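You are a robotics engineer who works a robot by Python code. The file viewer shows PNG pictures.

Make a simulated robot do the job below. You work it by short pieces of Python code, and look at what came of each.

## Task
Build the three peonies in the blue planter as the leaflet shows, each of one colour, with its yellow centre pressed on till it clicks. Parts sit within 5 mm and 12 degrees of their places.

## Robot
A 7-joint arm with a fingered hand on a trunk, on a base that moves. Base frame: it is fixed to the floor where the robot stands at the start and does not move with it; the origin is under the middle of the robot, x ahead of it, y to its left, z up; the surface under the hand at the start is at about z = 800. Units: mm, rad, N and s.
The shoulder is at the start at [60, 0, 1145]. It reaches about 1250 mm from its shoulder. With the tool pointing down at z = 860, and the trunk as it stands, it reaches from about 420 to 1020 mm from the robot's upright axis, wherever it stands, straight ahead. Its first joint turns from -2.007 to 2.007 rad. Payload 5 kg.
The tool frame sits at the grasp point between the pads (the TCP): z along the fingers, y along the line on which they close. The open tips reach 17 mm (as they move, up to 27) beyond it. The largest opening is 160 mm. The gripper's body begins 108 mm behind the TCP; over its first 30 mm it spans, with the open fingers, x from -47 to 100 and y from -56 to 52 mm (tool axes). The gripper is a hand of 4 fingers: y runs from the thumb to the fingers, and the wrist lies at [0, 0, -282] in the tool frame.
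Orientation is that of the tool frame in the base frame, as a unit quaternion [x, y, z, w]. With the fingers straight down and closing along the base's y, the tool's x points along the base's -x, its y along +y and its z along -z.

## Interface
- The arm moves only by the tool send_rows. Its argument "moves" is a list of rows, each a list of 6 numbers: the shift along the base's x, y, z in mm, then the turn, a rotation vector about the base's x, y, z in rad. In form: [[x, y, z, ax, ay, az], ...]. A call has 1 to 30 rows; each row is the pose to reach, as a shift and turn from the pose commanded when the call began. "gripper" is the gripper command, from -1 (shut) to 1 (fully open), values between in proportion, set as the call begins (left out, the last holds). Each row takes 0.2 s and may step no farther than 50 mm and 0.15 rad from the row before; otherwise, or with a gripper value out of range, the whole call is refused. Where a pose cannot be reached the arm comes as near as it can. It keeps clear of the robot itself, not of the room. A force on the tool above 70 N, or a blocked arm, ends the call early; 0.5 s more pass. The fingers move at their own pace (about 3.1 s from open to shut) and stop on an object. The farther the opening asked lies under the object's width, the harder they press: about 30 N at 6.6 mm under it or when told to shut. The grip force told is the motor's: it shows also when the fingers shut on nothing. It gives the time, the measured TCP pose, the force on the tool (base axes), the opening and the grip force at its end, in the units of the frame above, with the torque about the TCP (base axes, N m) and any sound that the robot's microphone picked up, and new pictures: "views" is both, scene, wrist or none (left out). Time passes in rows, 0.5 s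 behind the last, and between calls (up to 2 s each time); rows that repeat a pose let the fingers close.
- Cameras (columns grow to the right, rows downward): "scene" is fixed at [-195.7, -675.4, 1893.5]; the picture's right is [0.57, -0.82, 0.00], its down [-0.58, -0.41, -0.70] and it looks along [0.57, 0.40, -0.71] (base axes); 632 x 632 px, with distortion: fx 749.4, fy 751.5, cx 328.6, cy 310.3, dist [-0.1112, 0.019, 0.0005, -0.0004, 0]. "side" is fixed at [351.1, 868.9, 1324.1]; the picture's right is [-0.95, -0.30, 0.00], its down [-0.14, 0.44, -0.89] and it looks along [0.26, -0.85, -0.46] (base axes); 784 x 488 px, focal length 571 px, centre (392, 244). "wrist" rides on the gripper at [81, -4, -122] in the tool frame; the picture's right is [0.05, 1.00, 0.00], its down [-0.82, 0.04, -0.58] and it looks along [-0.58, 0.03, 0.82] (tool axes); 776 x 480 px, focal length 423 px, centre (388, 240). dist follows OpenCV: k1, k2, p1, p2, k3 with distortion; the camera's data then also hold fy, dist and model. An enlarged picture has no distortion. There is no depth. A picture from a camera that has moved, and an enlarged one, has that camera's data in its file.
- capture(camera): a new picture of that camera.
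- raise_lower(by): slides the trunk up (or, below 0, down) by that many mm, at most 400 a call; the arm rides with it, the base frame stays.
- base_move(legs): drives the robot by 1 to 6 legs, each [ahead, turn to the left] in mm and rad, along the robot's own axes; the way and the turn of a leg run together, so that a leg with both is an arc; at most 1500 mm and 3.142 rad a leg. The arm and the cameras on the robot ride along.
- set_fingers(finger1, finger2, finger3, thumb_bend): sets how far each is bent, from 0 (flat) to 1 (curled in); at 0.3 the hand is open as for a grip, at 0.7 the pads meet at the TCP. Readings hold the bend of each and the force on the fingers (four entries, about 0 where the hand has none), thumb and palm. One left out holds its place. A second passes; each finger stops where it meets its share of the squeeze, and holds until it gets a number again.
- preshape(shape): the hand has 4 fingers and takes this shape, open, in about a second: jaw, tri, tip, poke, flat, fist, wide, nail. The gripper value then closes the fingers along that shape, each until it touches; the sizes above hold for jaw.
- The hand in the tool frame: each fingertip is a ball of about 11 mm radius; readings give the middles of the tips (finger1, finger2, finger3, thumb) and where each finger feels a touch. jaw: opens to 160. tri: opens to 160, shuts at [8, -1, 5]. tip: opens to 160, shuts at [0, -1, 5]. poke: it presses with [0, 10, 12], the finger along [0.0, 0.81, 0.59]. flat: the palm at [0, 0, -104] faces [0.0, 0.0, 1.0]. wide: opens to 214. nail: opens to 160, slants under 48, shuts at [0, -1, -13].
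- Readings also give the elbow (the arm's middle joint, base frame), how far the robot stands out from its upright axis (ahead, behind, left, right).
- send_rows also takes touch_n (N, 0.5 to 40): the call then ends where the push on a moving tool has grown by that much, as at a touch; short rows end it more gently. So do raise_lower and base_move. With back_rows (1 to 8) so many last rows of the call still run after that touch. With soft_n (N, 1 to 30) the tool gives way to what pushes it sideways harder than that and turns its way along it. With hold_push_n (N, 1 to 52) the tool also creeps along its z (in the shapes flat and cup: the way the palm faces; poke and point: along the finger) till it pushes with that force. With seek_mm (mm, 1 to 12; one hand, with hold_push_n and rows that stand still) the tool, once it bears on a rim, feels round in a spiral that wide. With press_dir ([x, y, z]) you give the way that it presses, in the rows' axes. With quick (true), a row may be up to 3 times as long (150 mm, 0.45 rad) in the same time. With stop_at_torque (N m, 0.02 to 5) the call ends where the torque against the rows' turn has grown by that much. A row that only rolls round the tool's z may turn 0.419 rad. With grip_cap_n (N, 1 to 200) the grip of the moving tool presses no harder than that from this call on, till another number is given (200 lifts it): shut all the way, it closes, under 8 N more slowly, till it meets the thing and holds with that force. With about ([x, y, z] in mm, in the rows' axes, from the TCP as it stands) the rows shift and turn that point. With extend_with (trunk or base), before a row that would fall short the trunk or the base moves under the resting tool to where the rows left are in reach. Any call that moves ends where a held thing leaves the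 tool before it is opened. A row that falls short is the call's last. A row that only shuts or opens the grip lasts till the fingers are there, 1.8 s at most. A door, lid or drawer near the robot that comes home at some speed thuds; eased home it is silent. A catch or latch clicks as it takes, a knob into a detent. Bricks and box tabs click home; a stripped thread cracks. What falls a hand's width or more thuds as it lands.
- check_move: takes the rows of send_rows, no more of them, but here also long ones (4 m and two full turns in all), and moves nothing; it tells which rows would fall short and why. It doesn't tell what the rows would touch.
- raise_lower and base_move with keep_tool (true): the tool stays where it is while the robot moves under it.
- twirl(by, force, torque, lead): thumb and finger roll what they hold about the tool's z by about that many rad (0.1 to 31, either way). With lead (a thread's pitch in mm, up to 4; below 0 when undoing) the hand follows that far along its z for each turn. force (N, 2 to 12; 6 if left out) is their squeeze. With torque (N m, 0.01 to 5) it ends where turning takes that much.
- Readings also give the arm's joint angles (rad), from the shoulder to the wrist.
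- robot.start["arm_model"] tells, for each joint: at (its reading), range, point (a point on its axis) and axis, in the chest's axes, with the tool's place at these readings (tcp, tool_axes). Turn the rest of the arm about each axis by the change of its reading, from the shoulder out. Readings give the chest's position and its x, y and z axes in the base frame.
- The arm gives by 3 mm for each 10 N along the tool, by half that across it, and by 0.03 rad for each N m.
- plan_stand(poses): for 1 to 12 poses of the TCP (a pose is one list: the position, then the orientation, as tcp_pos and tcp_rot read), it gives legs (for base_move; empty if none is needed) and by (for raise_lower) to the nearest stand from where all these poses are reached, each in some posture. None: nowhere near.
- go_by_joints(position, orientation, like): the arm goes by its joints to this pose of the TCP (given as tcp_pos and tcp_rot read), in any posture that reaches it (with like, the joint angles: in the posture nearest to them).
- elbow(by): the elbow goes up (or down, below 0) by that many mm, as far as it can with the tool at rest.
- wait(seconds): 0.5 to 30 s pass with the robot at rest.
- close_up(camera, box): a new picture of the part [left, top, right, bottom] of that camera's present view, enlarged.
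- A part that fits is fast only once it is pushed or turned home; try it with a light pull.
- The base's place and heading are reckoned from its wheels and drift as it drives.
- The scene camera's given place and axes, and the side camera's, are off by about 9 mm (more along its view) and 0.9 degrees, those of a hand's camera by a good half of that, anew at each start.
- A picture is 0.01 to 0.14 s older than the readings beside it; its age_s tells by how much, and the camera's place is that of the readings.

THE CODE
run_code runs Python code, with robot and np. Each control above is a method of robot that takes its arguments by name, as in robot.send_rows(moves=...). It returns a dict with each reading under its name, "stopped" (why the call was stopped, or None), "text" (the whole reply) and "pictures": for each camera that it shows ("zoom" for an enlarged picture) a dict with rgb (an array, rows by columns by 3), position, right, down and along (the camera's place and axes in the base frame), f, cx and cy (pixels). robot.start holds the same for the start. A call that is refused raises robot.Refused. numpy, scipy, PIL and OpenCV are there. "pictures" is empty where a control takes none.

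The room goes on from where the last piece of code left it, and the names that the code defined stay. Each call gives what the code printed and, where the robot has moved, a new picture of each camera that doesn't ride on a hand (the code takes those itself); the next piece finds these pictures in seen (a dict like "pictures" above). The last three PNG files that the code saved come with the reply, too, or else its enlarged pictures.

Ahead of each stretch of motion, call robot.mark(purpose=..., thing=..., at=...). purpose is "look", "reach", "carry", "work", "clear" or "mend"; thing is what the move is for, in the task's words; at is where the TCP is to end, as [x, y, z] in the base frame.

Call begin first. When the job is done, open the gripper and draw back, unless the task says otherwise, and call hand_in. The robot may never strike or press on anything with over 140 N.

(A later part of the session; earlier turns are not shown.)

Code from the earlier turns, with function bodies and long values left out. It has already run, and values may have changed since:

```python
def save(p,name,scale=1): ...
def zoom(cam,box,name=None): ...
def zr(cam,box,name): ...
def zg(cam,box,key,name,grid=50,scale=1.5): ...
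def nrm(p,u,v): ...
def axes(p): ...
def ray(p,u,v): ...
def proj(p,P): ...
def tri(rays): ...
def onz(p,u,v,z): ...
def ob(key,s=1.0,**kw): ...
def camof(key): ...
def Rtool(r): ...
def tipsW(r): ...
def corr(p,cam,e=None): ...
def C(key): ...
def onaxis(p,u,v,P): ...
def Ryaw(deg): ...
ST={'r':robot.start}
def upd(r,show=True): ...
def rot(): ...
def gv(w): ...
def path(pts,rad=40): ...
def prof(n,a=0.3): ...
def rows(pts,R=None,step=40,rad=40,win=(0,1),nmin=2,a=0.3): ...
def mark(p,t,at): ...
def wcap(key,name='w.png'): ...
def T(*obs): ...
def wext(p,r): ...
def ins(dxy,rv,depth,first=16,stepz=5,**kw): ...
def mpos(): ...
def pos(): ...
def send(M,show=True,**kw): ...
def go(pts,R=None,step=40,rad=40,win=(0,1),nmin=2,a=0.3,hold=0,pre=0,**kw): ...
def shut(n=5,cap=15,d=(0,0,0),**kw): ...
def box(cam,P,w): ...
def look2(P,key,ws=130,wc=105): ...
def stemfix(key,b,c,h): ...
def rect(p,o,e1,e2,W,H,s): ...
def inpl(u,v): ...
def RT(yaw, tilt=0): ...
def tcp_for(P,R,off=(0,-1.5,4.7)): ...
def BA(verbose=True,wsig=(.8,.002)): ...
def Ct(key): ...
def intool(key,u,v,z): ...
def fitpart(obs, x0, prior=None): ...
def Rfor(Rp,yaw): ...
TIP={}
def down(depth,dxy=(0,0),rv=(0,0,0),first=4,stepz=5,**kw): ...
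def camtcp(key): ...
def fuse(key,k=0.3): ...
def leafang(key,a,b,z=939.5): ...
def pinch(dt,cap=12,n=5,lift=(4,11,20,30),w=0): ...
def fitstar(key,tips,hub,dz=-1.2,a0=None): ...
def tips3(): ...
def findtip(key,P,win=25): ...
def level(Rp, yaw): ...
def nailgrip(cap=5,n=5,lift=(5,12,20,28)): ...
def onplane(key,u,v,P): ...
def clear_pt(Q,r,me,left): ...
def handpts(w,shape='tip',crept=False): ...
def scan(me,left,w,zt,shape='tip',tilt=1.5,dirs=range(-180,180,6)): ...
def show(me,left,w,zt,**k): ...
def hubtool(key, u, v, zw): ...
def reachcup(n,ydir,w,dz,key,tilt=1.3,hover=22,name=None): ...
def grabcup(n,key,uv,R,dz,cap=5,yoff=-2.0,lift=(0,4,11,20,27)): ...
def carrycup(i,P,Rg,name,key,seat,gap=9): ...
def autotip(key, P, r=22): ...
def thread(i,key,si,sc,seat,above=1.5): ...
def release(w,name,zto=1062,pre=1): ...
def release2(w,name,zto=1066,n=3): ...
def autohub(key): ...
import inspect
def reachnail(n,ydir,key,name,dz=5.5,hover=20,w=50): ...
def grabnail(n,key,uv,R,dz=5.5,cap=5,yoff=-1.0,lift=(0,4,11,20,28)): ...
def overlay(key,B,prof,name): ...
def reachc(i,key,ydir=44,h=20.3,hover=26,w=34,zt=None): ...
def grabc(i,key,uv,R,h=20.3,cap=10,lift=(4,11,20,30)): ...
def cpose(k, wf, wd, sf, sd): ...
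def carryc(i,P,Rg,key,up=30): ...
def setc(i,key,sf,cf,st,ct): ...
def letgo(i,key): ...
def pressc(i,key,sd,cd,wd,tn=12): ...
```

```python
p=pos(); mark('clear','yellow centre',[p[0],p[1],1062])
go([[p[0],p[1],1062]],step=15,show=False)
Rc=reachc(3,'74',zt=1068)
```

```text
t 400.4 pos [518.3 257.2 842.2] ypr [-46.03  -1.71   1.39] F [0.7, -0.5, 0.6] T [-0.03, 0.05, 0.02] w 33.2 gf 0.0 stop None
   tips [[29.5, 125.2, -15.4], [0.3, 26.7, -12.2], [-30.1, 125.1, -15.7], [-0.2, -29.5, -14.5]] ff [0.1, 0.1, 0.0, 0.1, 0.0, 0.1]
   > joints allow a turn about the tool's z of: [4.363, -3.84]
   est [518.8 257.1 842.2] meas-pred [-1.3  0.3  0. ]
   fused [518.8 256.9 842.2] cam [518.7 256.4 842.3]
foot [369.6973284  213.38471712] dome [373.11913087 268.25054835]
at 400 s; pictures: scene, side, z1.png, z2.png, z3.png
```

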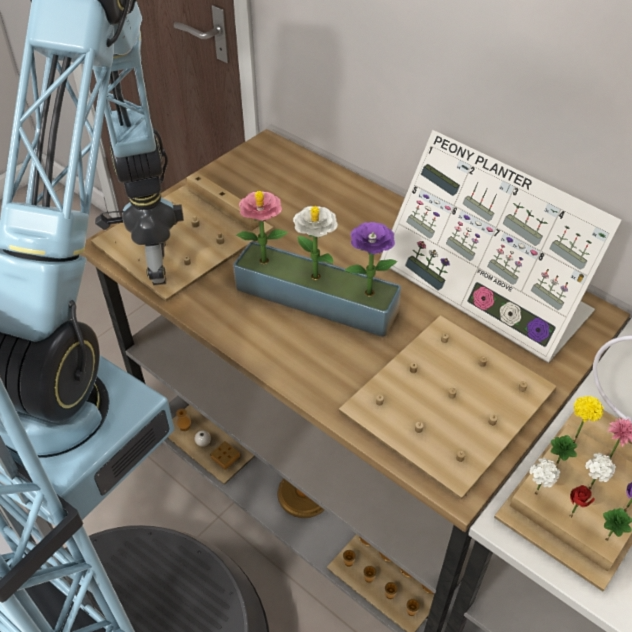

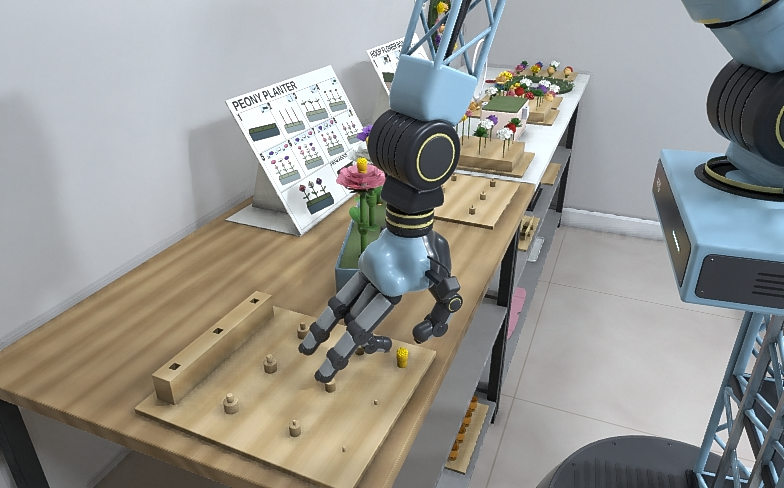

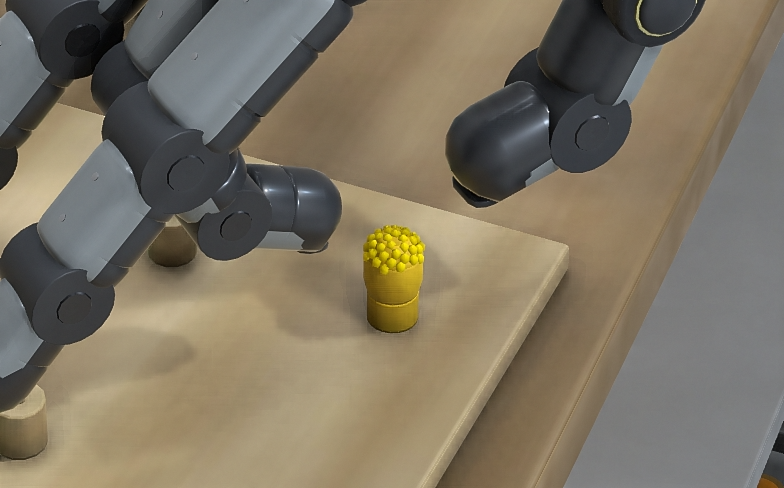

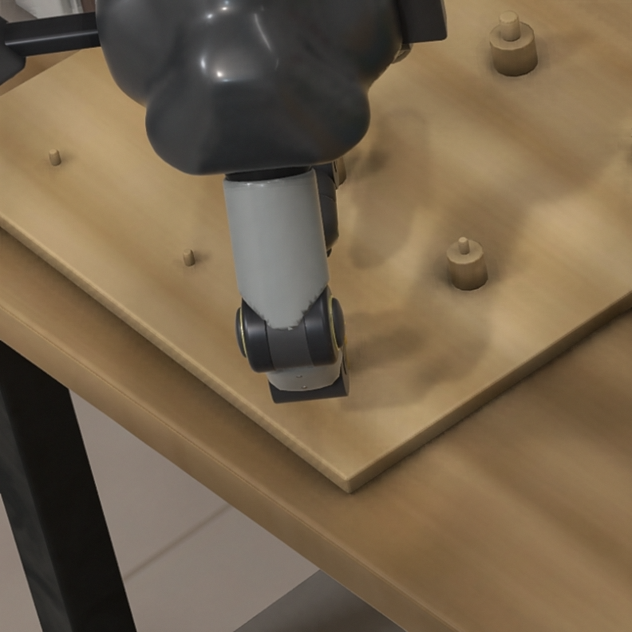

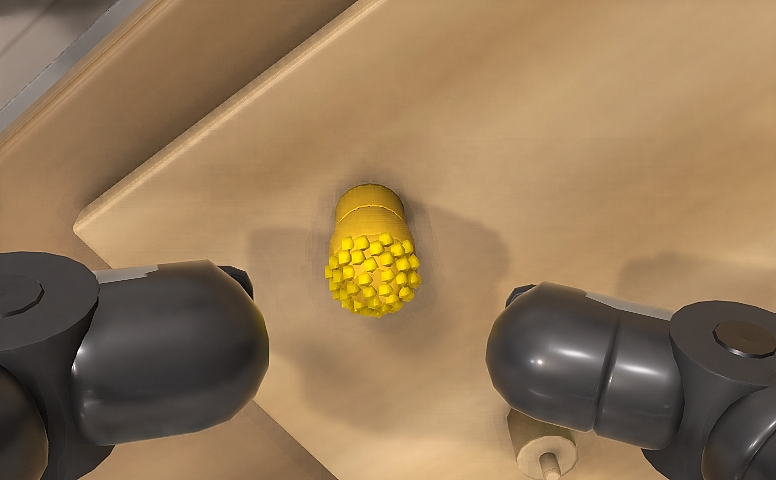

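```python
grabc(3,'74',(370,212.3),Rc,h=20.5)
```

```text
[-0.6 -1.9 33.4] [518.9 256.  808.8]
foot in tool [ 0.3 -2.6  7.1]
t 404.0 pos [519.7 257.1 846.5] ypr [-45.88  -1.53   1.84] F [-0.1, 0.3, 0.5] T [0.03, 0.05, -0.01] w 10.9 gf 9.2 stop None
   tips [[30.3, 99.2, 3.0], [0.1, 14.6, -12.4], [-29.4, 95.1, 3.6], [0.2, -19.6, -14.4]] ff [0.0, 7.9, 0.1, 0.0, 7.8, 0.2]
   > touch: [-, [1.1, 6.0, -12.9], -, [1.5, -10.1, -13.5]]
   > joints allow a turn about the tool's z of: [4.363, -3.84]
   est [520.3 257.3 846.2] meas-pred [-0.9 -0.3  0.5]
at 404 s; pictures: scene, side, z1.png, z2.png, z3.png
```

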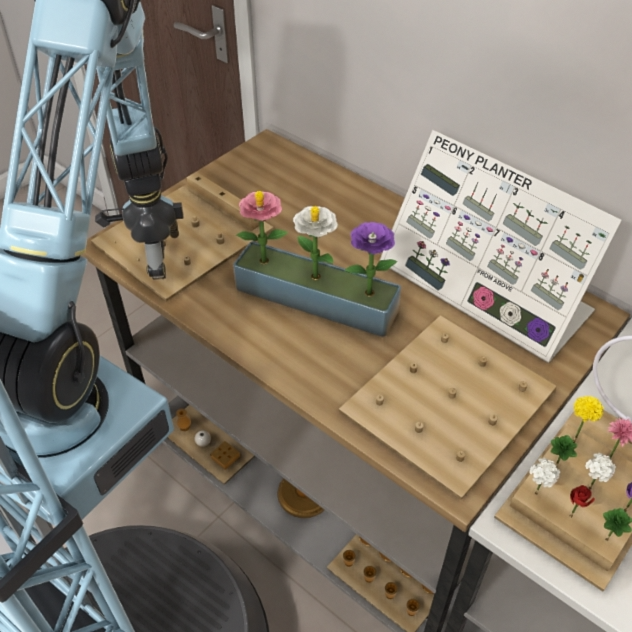

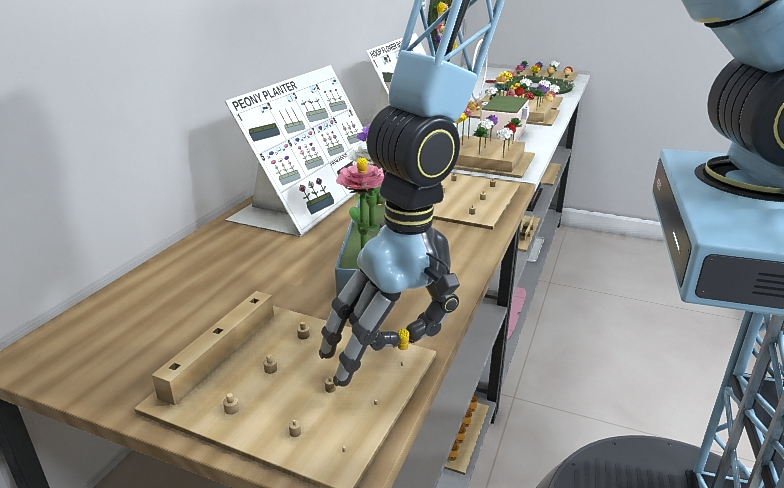

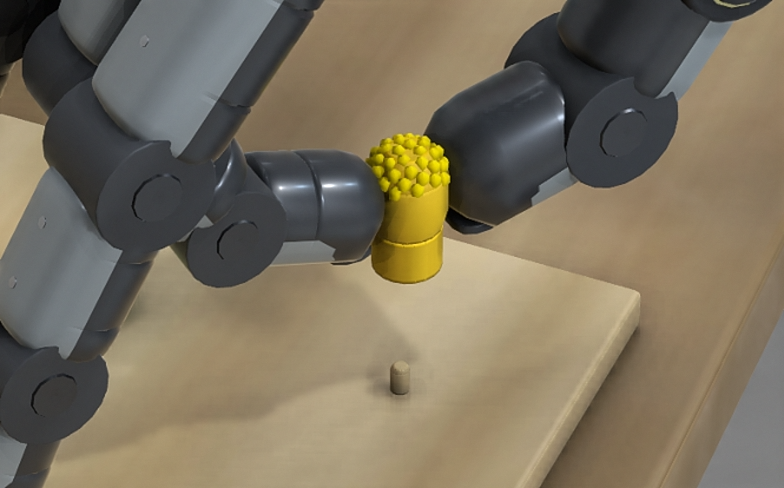

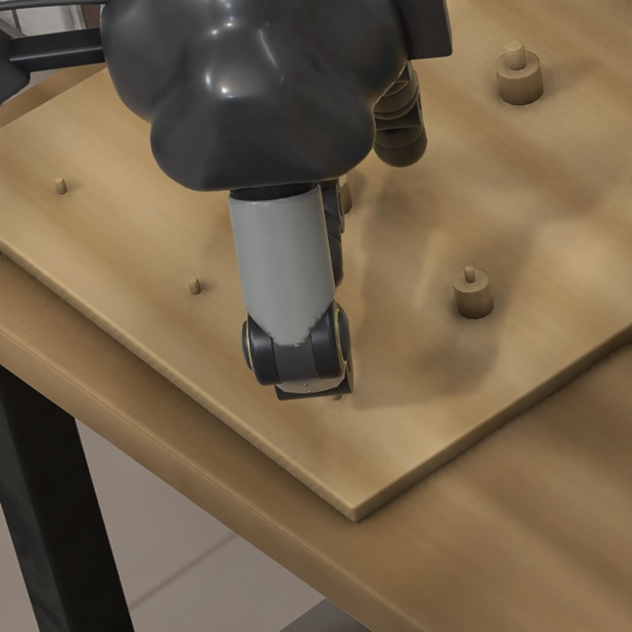

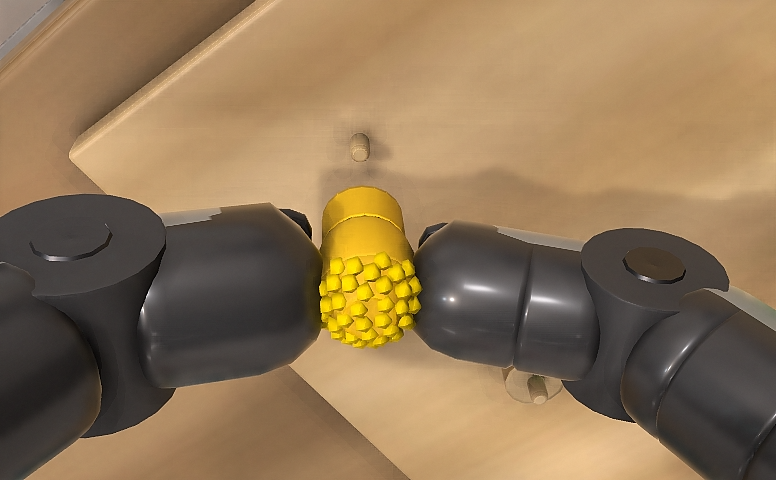

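```python
carryc(3,np.array([1.7,-2.9,5.8]),RT(-95,2.8),'75',up=32)
```

```text
t 409.5 pos [ 686.8 -151.4 1036.8] ypr [-95.04  -2.82  -0.53] F [-0.1, -0.2, 0.7] T [-0.04, 0.0, 0.0] w 10.9 gf 9.2 stop None
   tips [[30.6, 95.2, 3.5], [0.4, 13.7, -12.9], [-30.0, 93.9, 3.5], [0.2, -19.6, -14.4]] ff [0.0, 8.0, 0.0, 0.0, 8.0, 0.0]
   > touch: [-, [1.0, 5.5, -12.6], -, [0.7, -10.1, -13.9]]
   > joints allow a turn about the tool's z of: [4.014, -3.665]
   est [ 686.5 -151.6 1036.7] meas-pred [0.7 0.5 0.4]
tip [397.07369222 319.58273976] [312.50459686 378.9414103 ]
at 410 s; pictures: scene, side, z1.png, z2.png, z3.png
```

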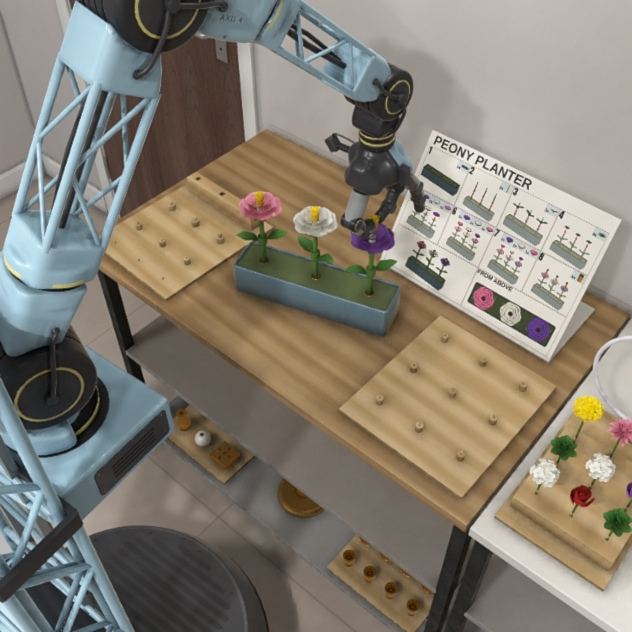

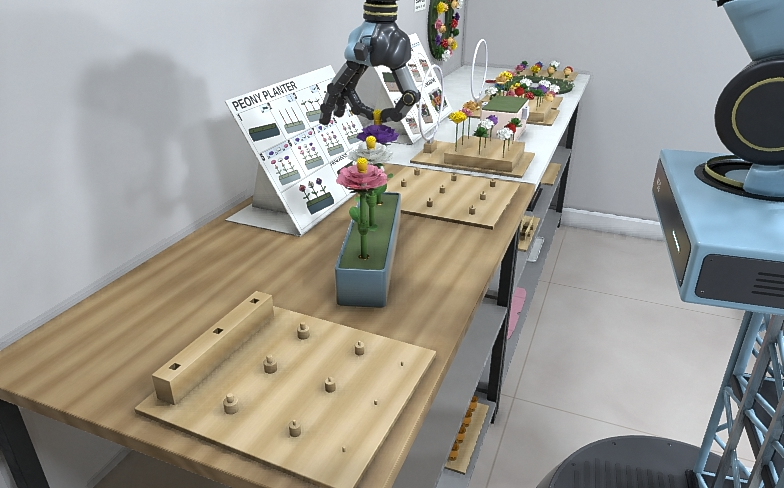

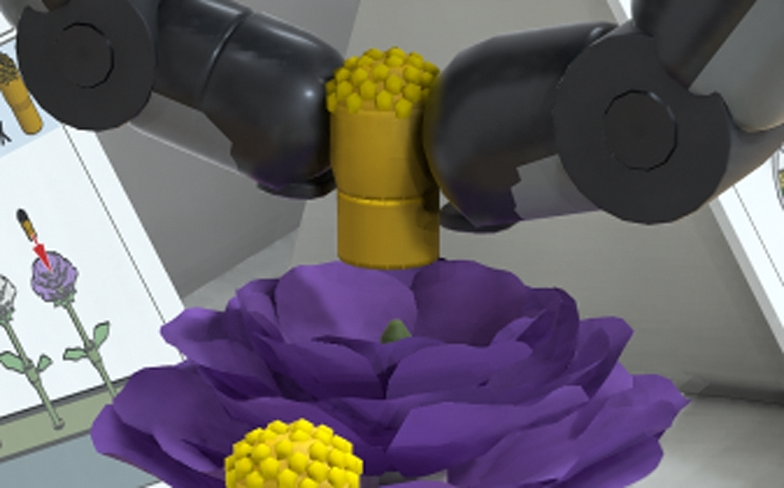

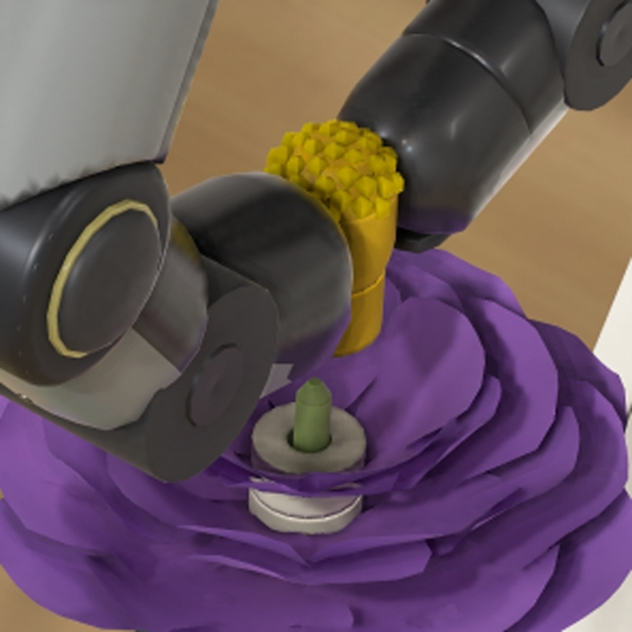

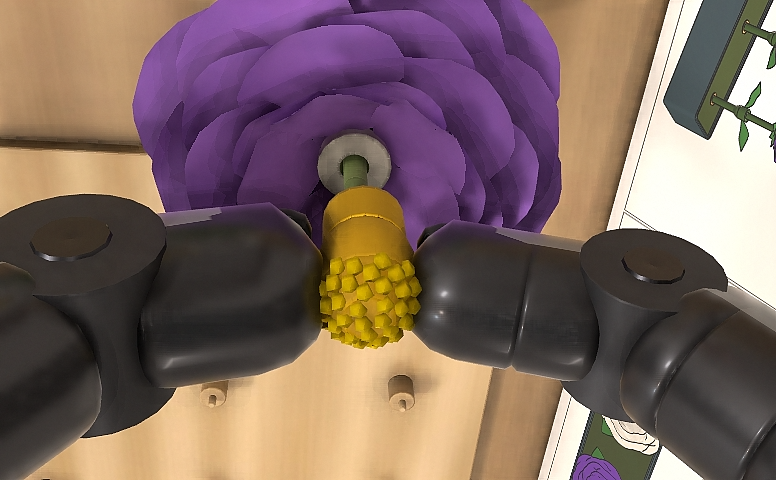

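```python
setc(3,'75',(389,255.7),(324.7,319.5),(396.5,321),(314,381))
```

```text
(array([ 684.9, -150.4, 1031.2]), array([0.04, 0.04])) (array([ 683.7, -150.2, 1022.2]), array([0.03, 0.03])) d [-1.2  0.2 -9. ] foot in tool [ 1.1 -2.   5.4]
t 410.8 pos [ 685.5 -151.5 1024. ] ypr [-95.04  -2.82  -0.53] F [-0.3, 0.5, 1.7] T [0.0, 0.04, -0.06] w 10.9 gf 10.1 stop None
   tips [[30.6, 95.2, 3.5], [0.4, 13.7, -12.9], [-30.0, 93.9, 3.5], [0.2, -19.6, -14.4]] ff [0.0, 9.1, 0.0, 0.0, 9.7, 0.0]
   > touch: [-, [0.7, 6.9, -11.8], -, [0.7, -11.7, -12.4]]
   > joints allow a turn about the tool's z of: [4.014, -3.665]
   est [ 685.4 -151.4 1023.3] meas-pred [ 0.2 -0.1  1.1]
went [ -1.1   0.2 -13.4]
at 412 s; pictures: scene, side, z1.png, z2.png, z3.png
```

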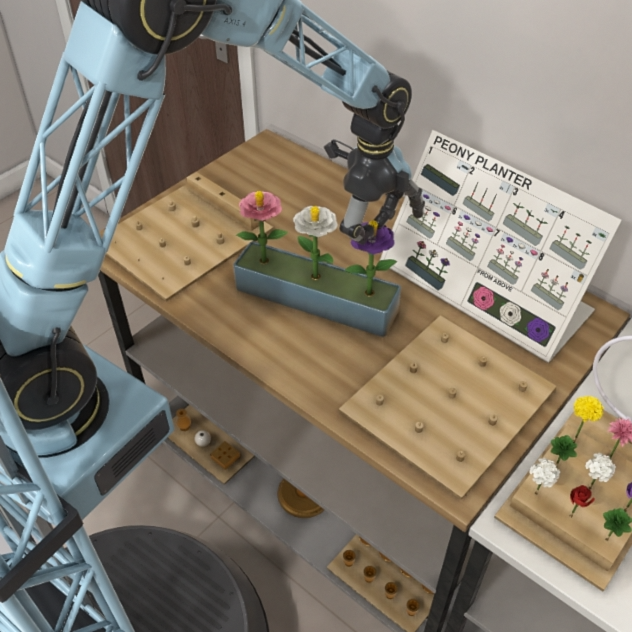

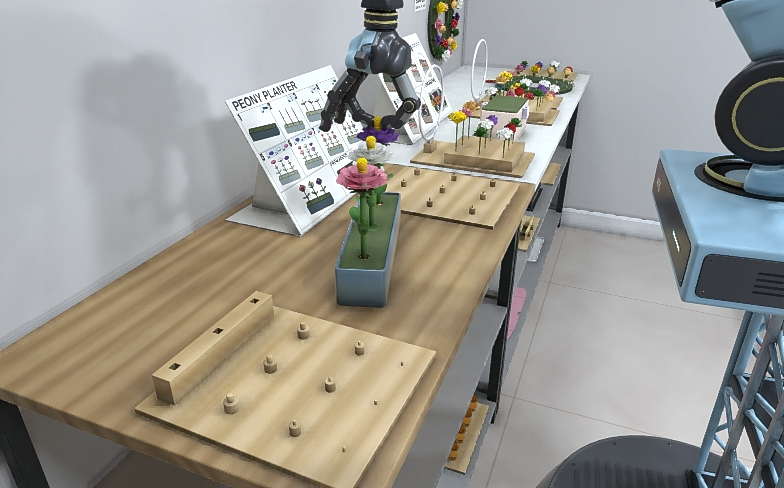

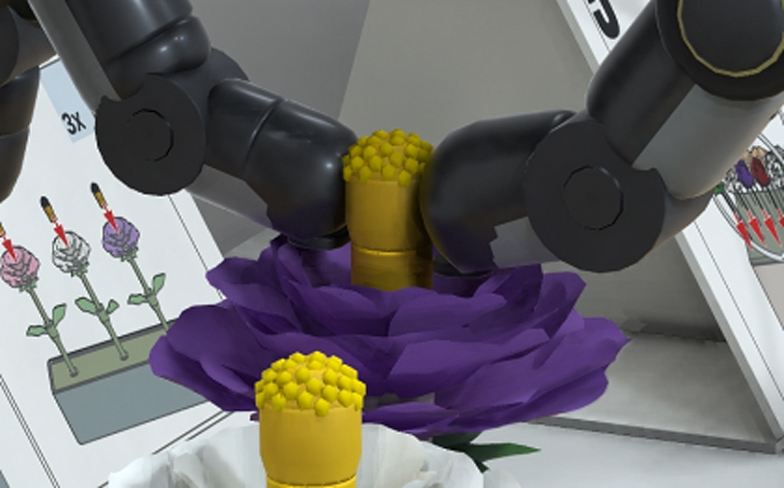

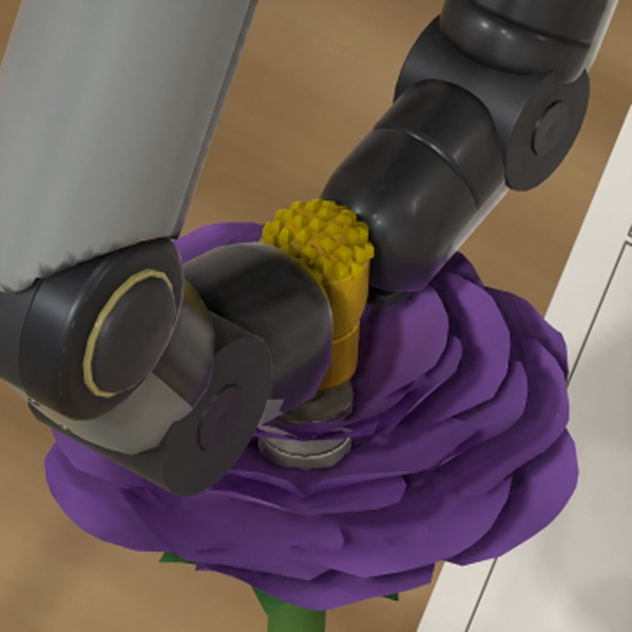

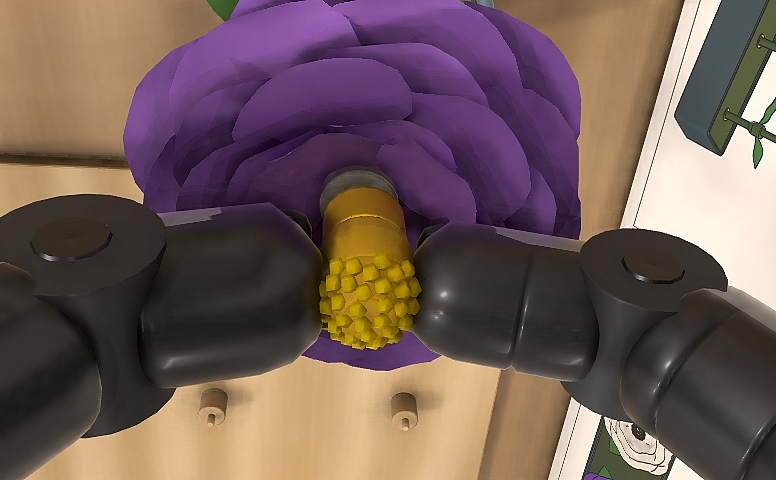

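```python
letgo(3,'75f')
```

```text
t 413.9 pos [ 685.1 -150.8 1044.9] ypr [-94.96  -2.82  -0.53] F [-0.5, -0.5, -0.1] T [0.03, 0.02, -0.03] w 19.7 gf 0.0 stop None
   tips [[30.1, 120.4, -11.3], [-0.2, 20.0, -11.6], [-30.1, 120.7, -10.7], [-0.2, -23.9, -13.4]] ff [0.1, 0.1, 0.0, 0.1, 0.0, 0.0]
   > joints allow a turn about the tool's z of: [4.014, -3.665]
   est [ 685.  -150.4 1045.7] meas-pred [ 0.2 -0.7 -1.2]
at 414 s; pictures: scene, side, z1.png, z2.png, z3.png
```

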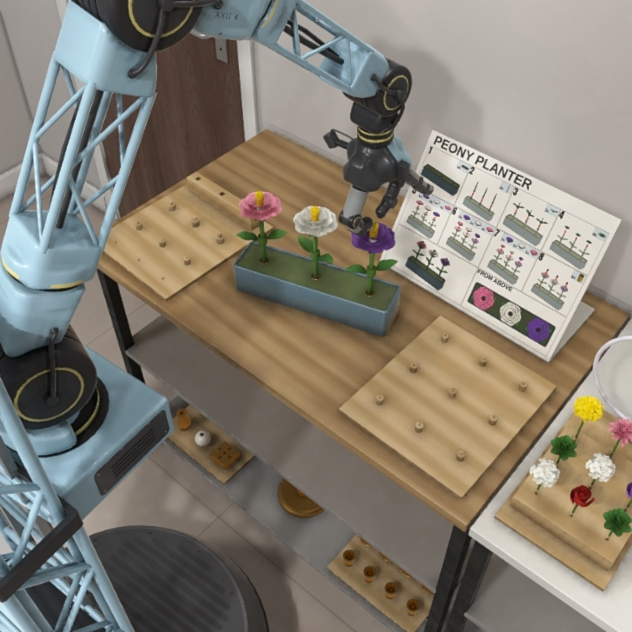

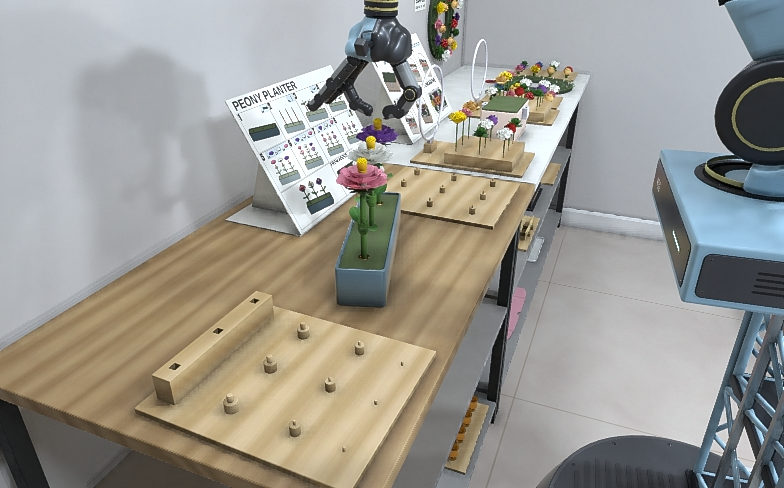

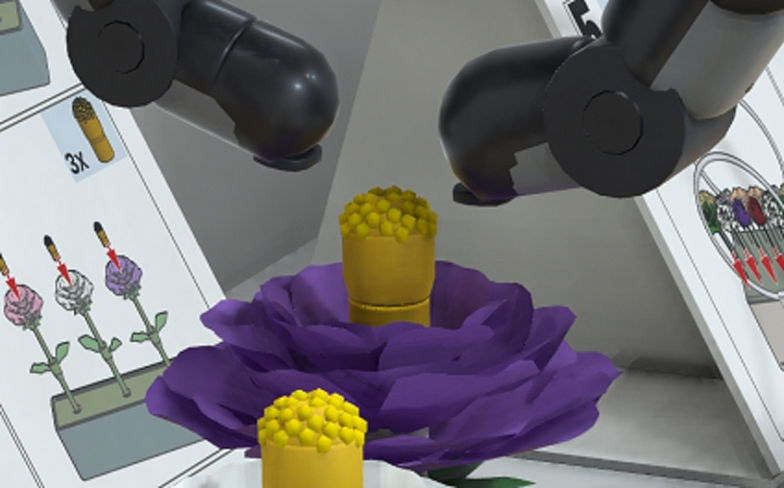

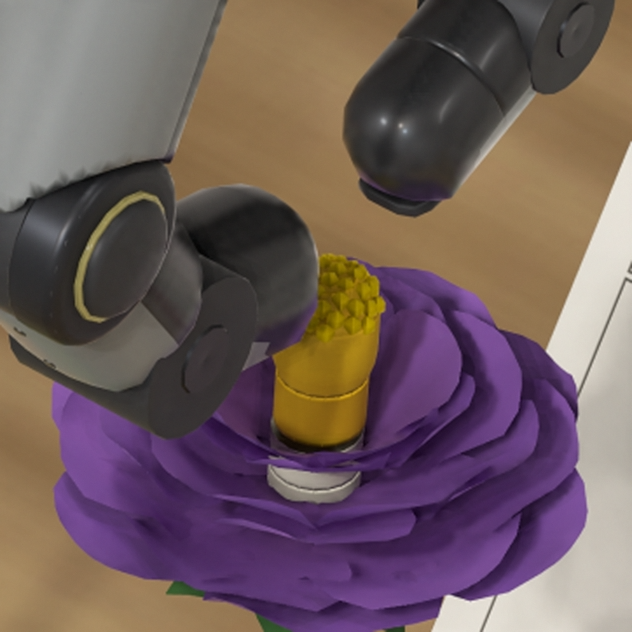

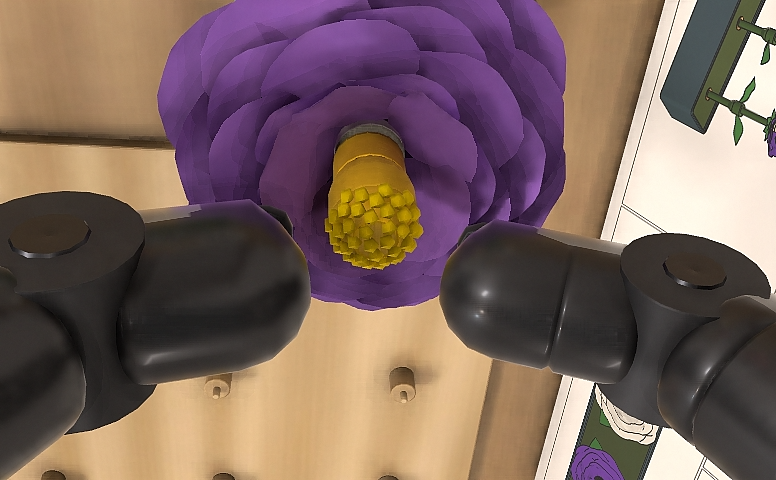

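```python
r=pressc(3,'75f',(389,226),(331,302),(374,224))
```

```text
dome (array([ 685.3, -151.2, 1036.8]), array([0.12, 0.12])) wrist (array([-2.17756914, -0.87815941,  8.83595927]), array([ 684.36986055, -152.53503983, 1036.8       ]))
[ 1.27946913 -1.63717267 -5.58699981]
t 417.1 pos [ 685.8 -151.7 1037. ] ypr [-94.96  -2.82  -0.53] F [-0.3, -0.5, 4.4] T [0.01, -0.02, -0.01] w 0.0 gf 20.1 stop stopped in row 9: the force on the tool changed by as much as was asked; the commanded pose now lies on the row's line, as far along as the tool got
   tips [[30.2, 103.3, 1.6], [0.2, 5.9, -13.1], [-29.2, 95.2, 4.9], [0.3, -10.5, -14.4]] ff [0.0, 0.1, 0.0, 0.0, 0.0, 0.1]
   > joints allow a turn about the tool's z of: [4.014, -3.665]
   > heard: snap
   > stopped in row 9: the force on the tool changed by as much as was asked; the commanded pose now lies on the row's line, as far along as the tool got
   est [ 686.1 -151.9 1037. ] meas-pred [-0.5  0.3  7.5]
at 417 s; pictures: scene, side, z1.png, z2.png, z3.png
```

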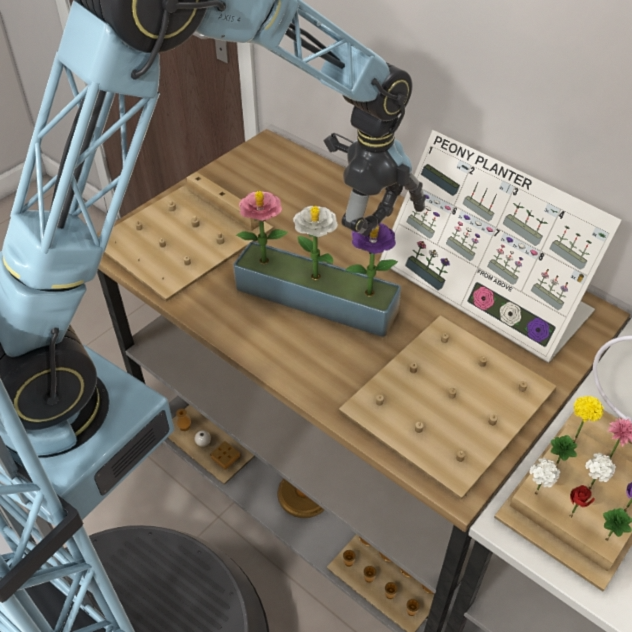

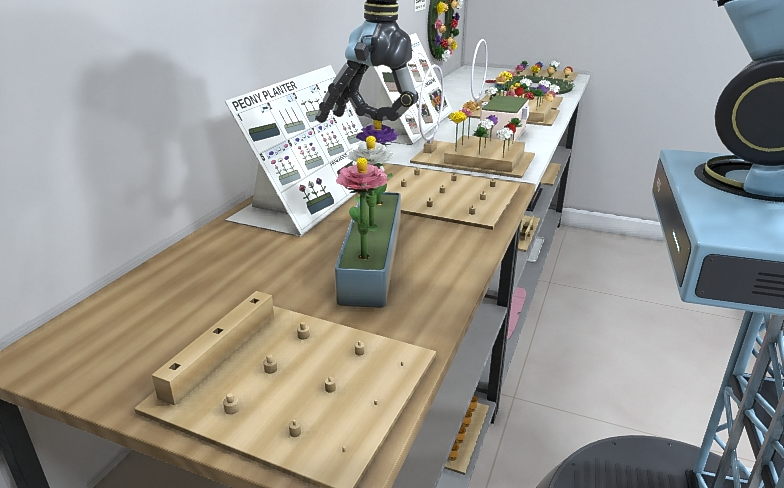

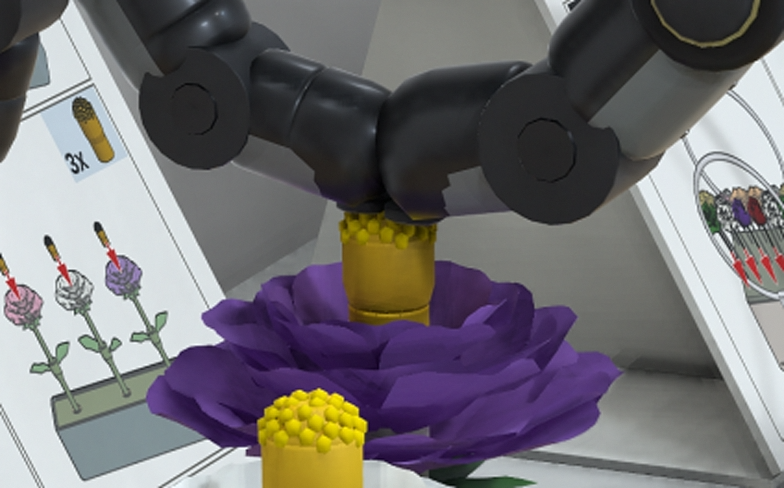

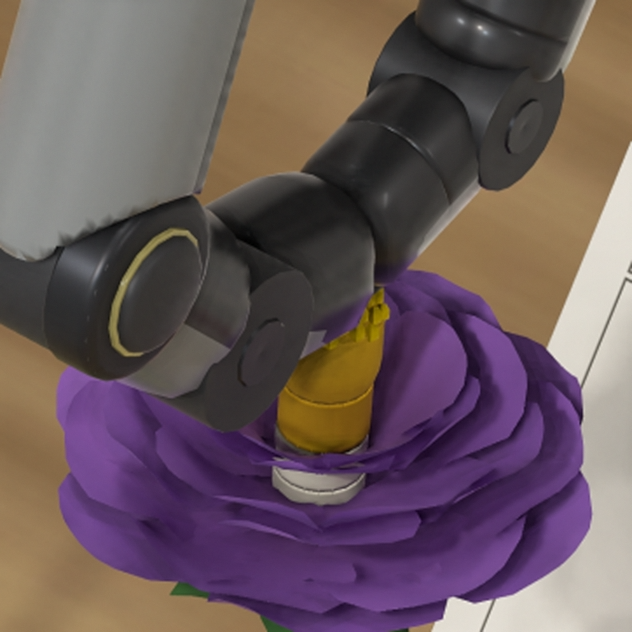

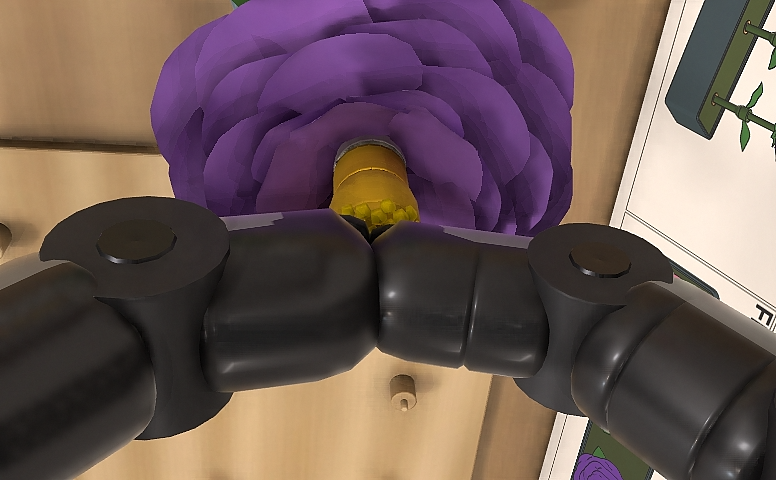

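```python
zg('scene',box('scene',[683.6,-150,945],90),'sc_76c','z1.png',scale=1)
zg('scene',box('scene',[648,18,945],130),'sc_76a','z2.png',scale=1)
zg('scene',[460,265,570,355],'sc_76l','z3.png',scale=1.3);
```

```text
at 417 s; pictures: z1.png, z2.png, z3.png
```

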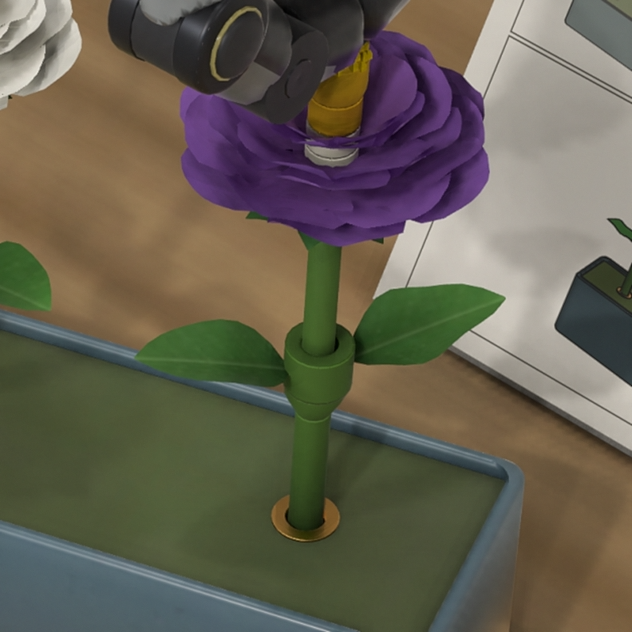

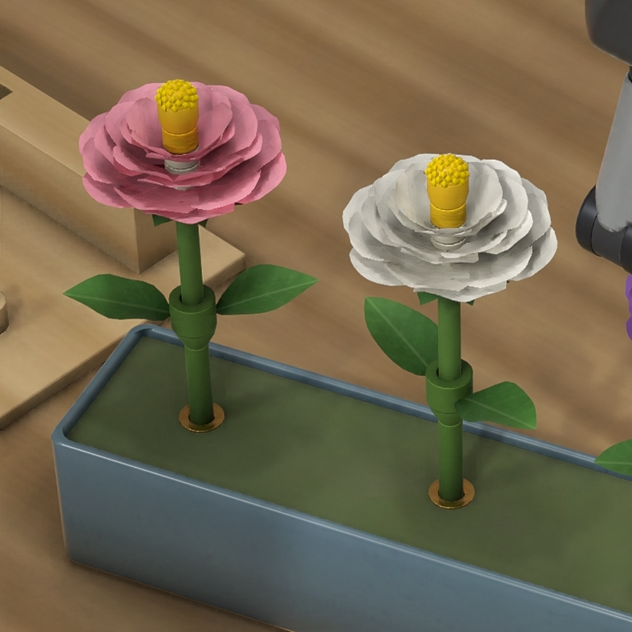

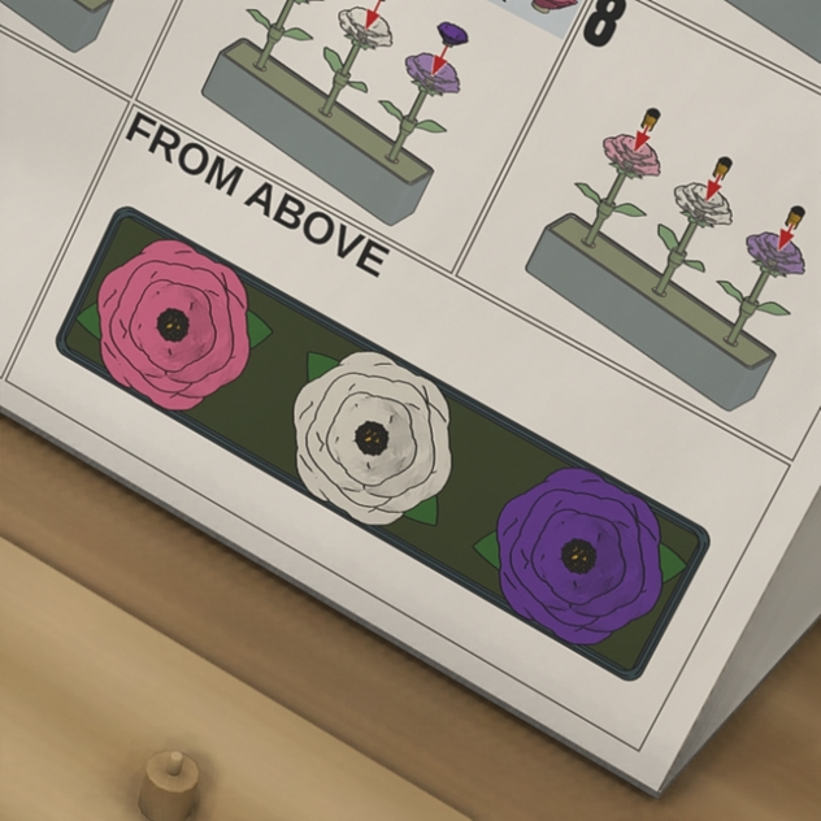

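```python
print('stem3',leafang('sc_76c',(136,356),(505.5,298)))
print('stem1',leafang('sc_76a',(64,294),(318,282)))
print('stem2',leafang('sc_76a',(367,297.5),(535.5,428)))
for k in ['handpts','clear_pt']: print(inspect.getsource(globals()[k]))
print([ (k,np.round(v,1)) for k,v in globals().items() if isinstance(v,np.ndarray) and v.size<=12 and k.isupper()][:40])
```

```text
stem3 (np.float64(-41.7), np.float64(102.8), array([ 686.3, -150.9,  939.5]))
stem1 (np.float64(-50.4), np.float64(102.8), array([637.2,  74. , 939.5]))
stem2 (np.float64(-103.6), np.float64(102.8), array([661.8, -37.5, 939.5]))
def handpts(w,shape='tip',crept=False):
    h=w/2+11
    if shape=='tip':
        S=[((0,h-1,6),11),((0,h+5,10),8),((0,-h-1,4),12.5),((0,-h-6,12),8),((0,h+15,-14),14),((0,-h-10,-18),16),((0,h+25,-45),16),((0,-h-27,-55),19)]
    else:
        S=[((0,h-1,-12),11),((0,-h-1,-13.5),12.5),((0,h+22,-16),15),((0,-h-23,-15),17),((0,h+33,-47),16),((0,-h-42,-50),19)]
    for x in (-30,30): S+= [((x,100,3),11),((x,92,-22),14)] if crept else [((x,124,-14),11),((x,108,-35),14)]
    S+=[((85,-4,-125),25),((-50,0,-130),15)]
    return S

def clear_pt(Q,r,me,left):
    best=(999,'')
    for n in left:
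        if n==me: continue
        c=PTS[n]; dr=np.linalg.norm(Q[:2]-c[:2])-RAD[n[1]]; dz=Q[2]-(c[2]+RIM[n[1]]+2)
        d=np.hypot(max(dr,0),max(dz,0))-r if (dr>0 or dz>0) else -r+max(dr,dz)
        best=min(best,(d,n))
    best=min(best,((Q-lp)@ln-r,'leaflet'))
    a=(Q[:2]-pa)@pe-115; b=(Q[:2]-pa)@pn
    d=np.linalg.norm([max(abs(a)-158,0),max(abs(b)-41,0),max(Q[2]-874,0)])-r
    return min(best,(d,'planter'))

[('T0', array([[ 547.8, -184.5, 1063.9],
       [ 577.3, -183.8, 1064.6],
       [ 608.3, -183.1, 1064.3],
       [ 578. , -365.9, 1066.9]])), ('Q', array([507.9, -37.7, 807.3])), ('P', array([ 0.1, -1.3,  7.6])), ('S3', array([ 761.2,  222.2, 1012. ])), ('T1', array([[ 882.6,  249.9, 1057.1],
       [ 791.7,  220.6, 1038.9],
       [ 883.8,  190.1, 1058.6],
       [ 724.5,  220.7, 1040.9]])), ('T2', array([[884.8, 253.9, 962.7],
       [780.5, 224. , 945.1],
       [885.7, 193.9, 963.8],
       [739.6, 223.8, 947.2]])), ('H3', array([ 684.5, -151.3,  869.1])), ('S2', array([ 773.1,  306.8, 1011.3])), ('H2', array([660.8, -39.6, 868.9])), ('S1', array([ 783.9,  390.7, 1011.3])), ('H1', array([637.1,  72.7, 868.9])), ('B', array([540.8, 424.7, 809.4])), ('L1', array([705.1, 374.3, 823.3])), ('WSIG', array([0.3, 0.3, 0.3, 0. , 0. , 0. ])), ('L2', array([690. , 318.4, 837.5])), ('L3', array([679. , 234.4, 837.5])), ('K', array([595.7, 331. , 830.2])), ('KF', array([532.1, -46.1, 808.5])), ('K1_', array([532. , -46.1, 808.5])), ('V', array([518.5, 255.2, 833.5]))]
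at 417 s; pictures: none, as the robot has not moved
```

```python
zg('side',box('side',[665,-130,945],100),'si_76','z1.png',scale=1)
S3l=np.array([685.6,-150.8])
for a in [138.3,132,127,120]:
    q=np.r_[S3l+51.4*np.array([np.cos(np.radians(a)),np.sin(np.radians(a))]),939.5]; print(a,q.round(1),proj(C('si_76'),q).round(1))
print('stem2 tips',proj(C('si_76'),[649.7,-87.5,939.5]),proj(C('si_76'),[673.9,12.5,939.5]))
print('ball',proj(C('si_76'),[648,-138.7,936]))
for uv in [(150,364),(175,377),(200,381),(220,383),(245,385),(270,386),(175,330),(220,321),(255,331)]:
    for z in (935,):
        q=onz(C('sc_76c'),*uv,z)[:2]-S3l; er=np.array([np.cos(np.radians(138.3)),np.sin(np.radians(138.3))]); print(uv,round(q@er,1),round(er[0]*q[1]-er[1]*q[0],1))
Rl=RT(-90,0); p=pos()
M=rows([[p[0],p[1],1064],[490,-205,1064],[490,-205,922],[515,-196,922]],Rl,step=36,rad=50)
print(len(M)); print(robot.check_move(moves=M)['text'])
```

```text
138.3 [ 647.2 -116.6  939.5] [441.7 289.3]
132 [ 651.2 -112.6  939.5] [421.3 293.1]
127 [ 654.7 -109.8  939.5] [404.2 295.6]
120 [ 659.9 -106.3  939.5] [379.4 298.1]
stem2 tips [396.47982083 329.72943274] [157.19580584 475.48556897]
ball [464.33386525 271.86695735]
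(150, 364) 46.7 -1.2
(175, 377) 41.4 5.2
(200, 381) 35.3 8.2
(220, 383) 30.2 10.1
(245, 385) 23.9 12.4
(270, 386) 17.5 14.2
(175, 330) 36.8 -12.6
(220, 321) 24.1 -13.4
(255, 331) 15.9 -7.4
14
every row is in reach
fingertips at the last pose, as now bent (base frame): [[618.0, -167.0, 920.0], [521.0, -197.0, 934.0], [610.0, -227.0, 916.0], [504.0, -197.0, 936.0]]
at 417 s; pictures: scene, side, z1.png
```

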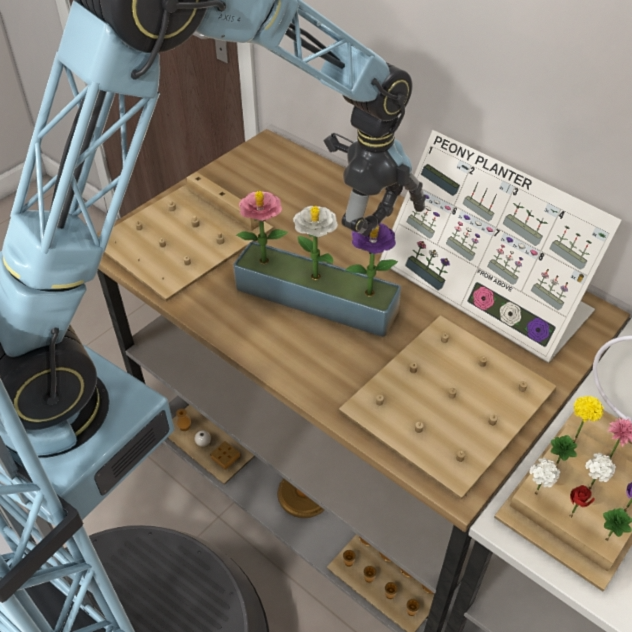

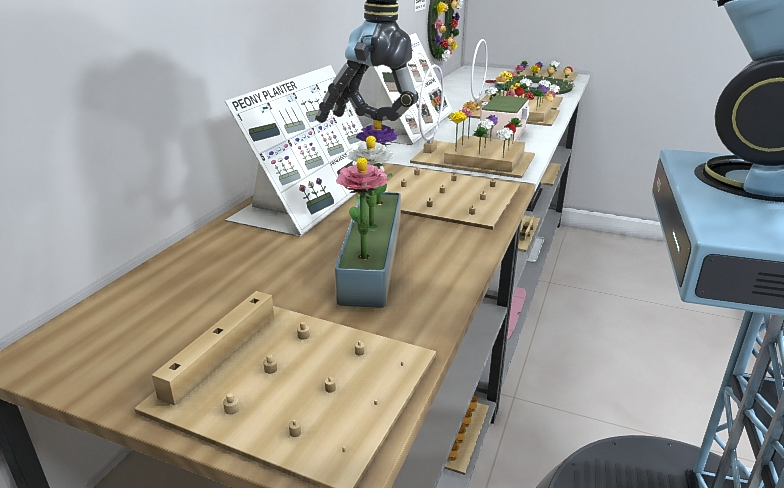

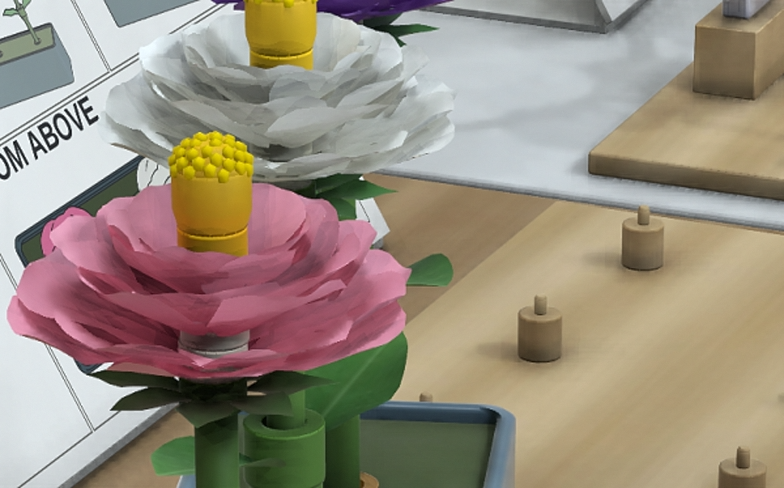

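```python
p=pos(); mark('mend',"purple peony's leaves",[523.5,-168.7,922])
go([[p[0],p[1],1066],[488,-205,1066],[488,-205,922],[517,-191,922]],R=Rl,w=30,step=34,rad=45,win=(0.1,0.6))
ft=np.array(ST['r']['fingertips'][0]); B=pos()+rot().apply(ft); print('ball',B.round(1))
zg('side',box('side',[665,-130,945],100),'si_77','z1.png',scale=1); print(proj(C('si_77'),B))
zg('scene',box('scene',[665,-140,945],110),'sc_77','z2.png',scale=1)
wcap('w_77','z3.png');
```

```text
t 420.6 pos [ 519.6 -190.6  921.7] ypr [-90.08   0.08  -0.08] F [-0.4, -0.5, 0.4] T [0.04, 0.0, -0.01] w 30.0 gf 0.0 stop None
   tips [[29.9, 124.9, -14.2], [-0.3, 25.5, -12.4], [-30.0, 124.1, -14.6], [-0.4, -28.1, -14.0]] ff [0.0, 0.0, 0.1, 0.1, 0.1, 0.1]
   > joints allow a turn about the tool's z of: [4.538, -3.665]
   est [ 519.6 -190.8  921.8] meas-pred [ 2.6  0.4 -0.3]
ball [ 644.6 -161.   935.8]
[502.52850302 244.23543337]
at 421 s; pictures: scene, side, z1.png, z2.png, z3.png
```

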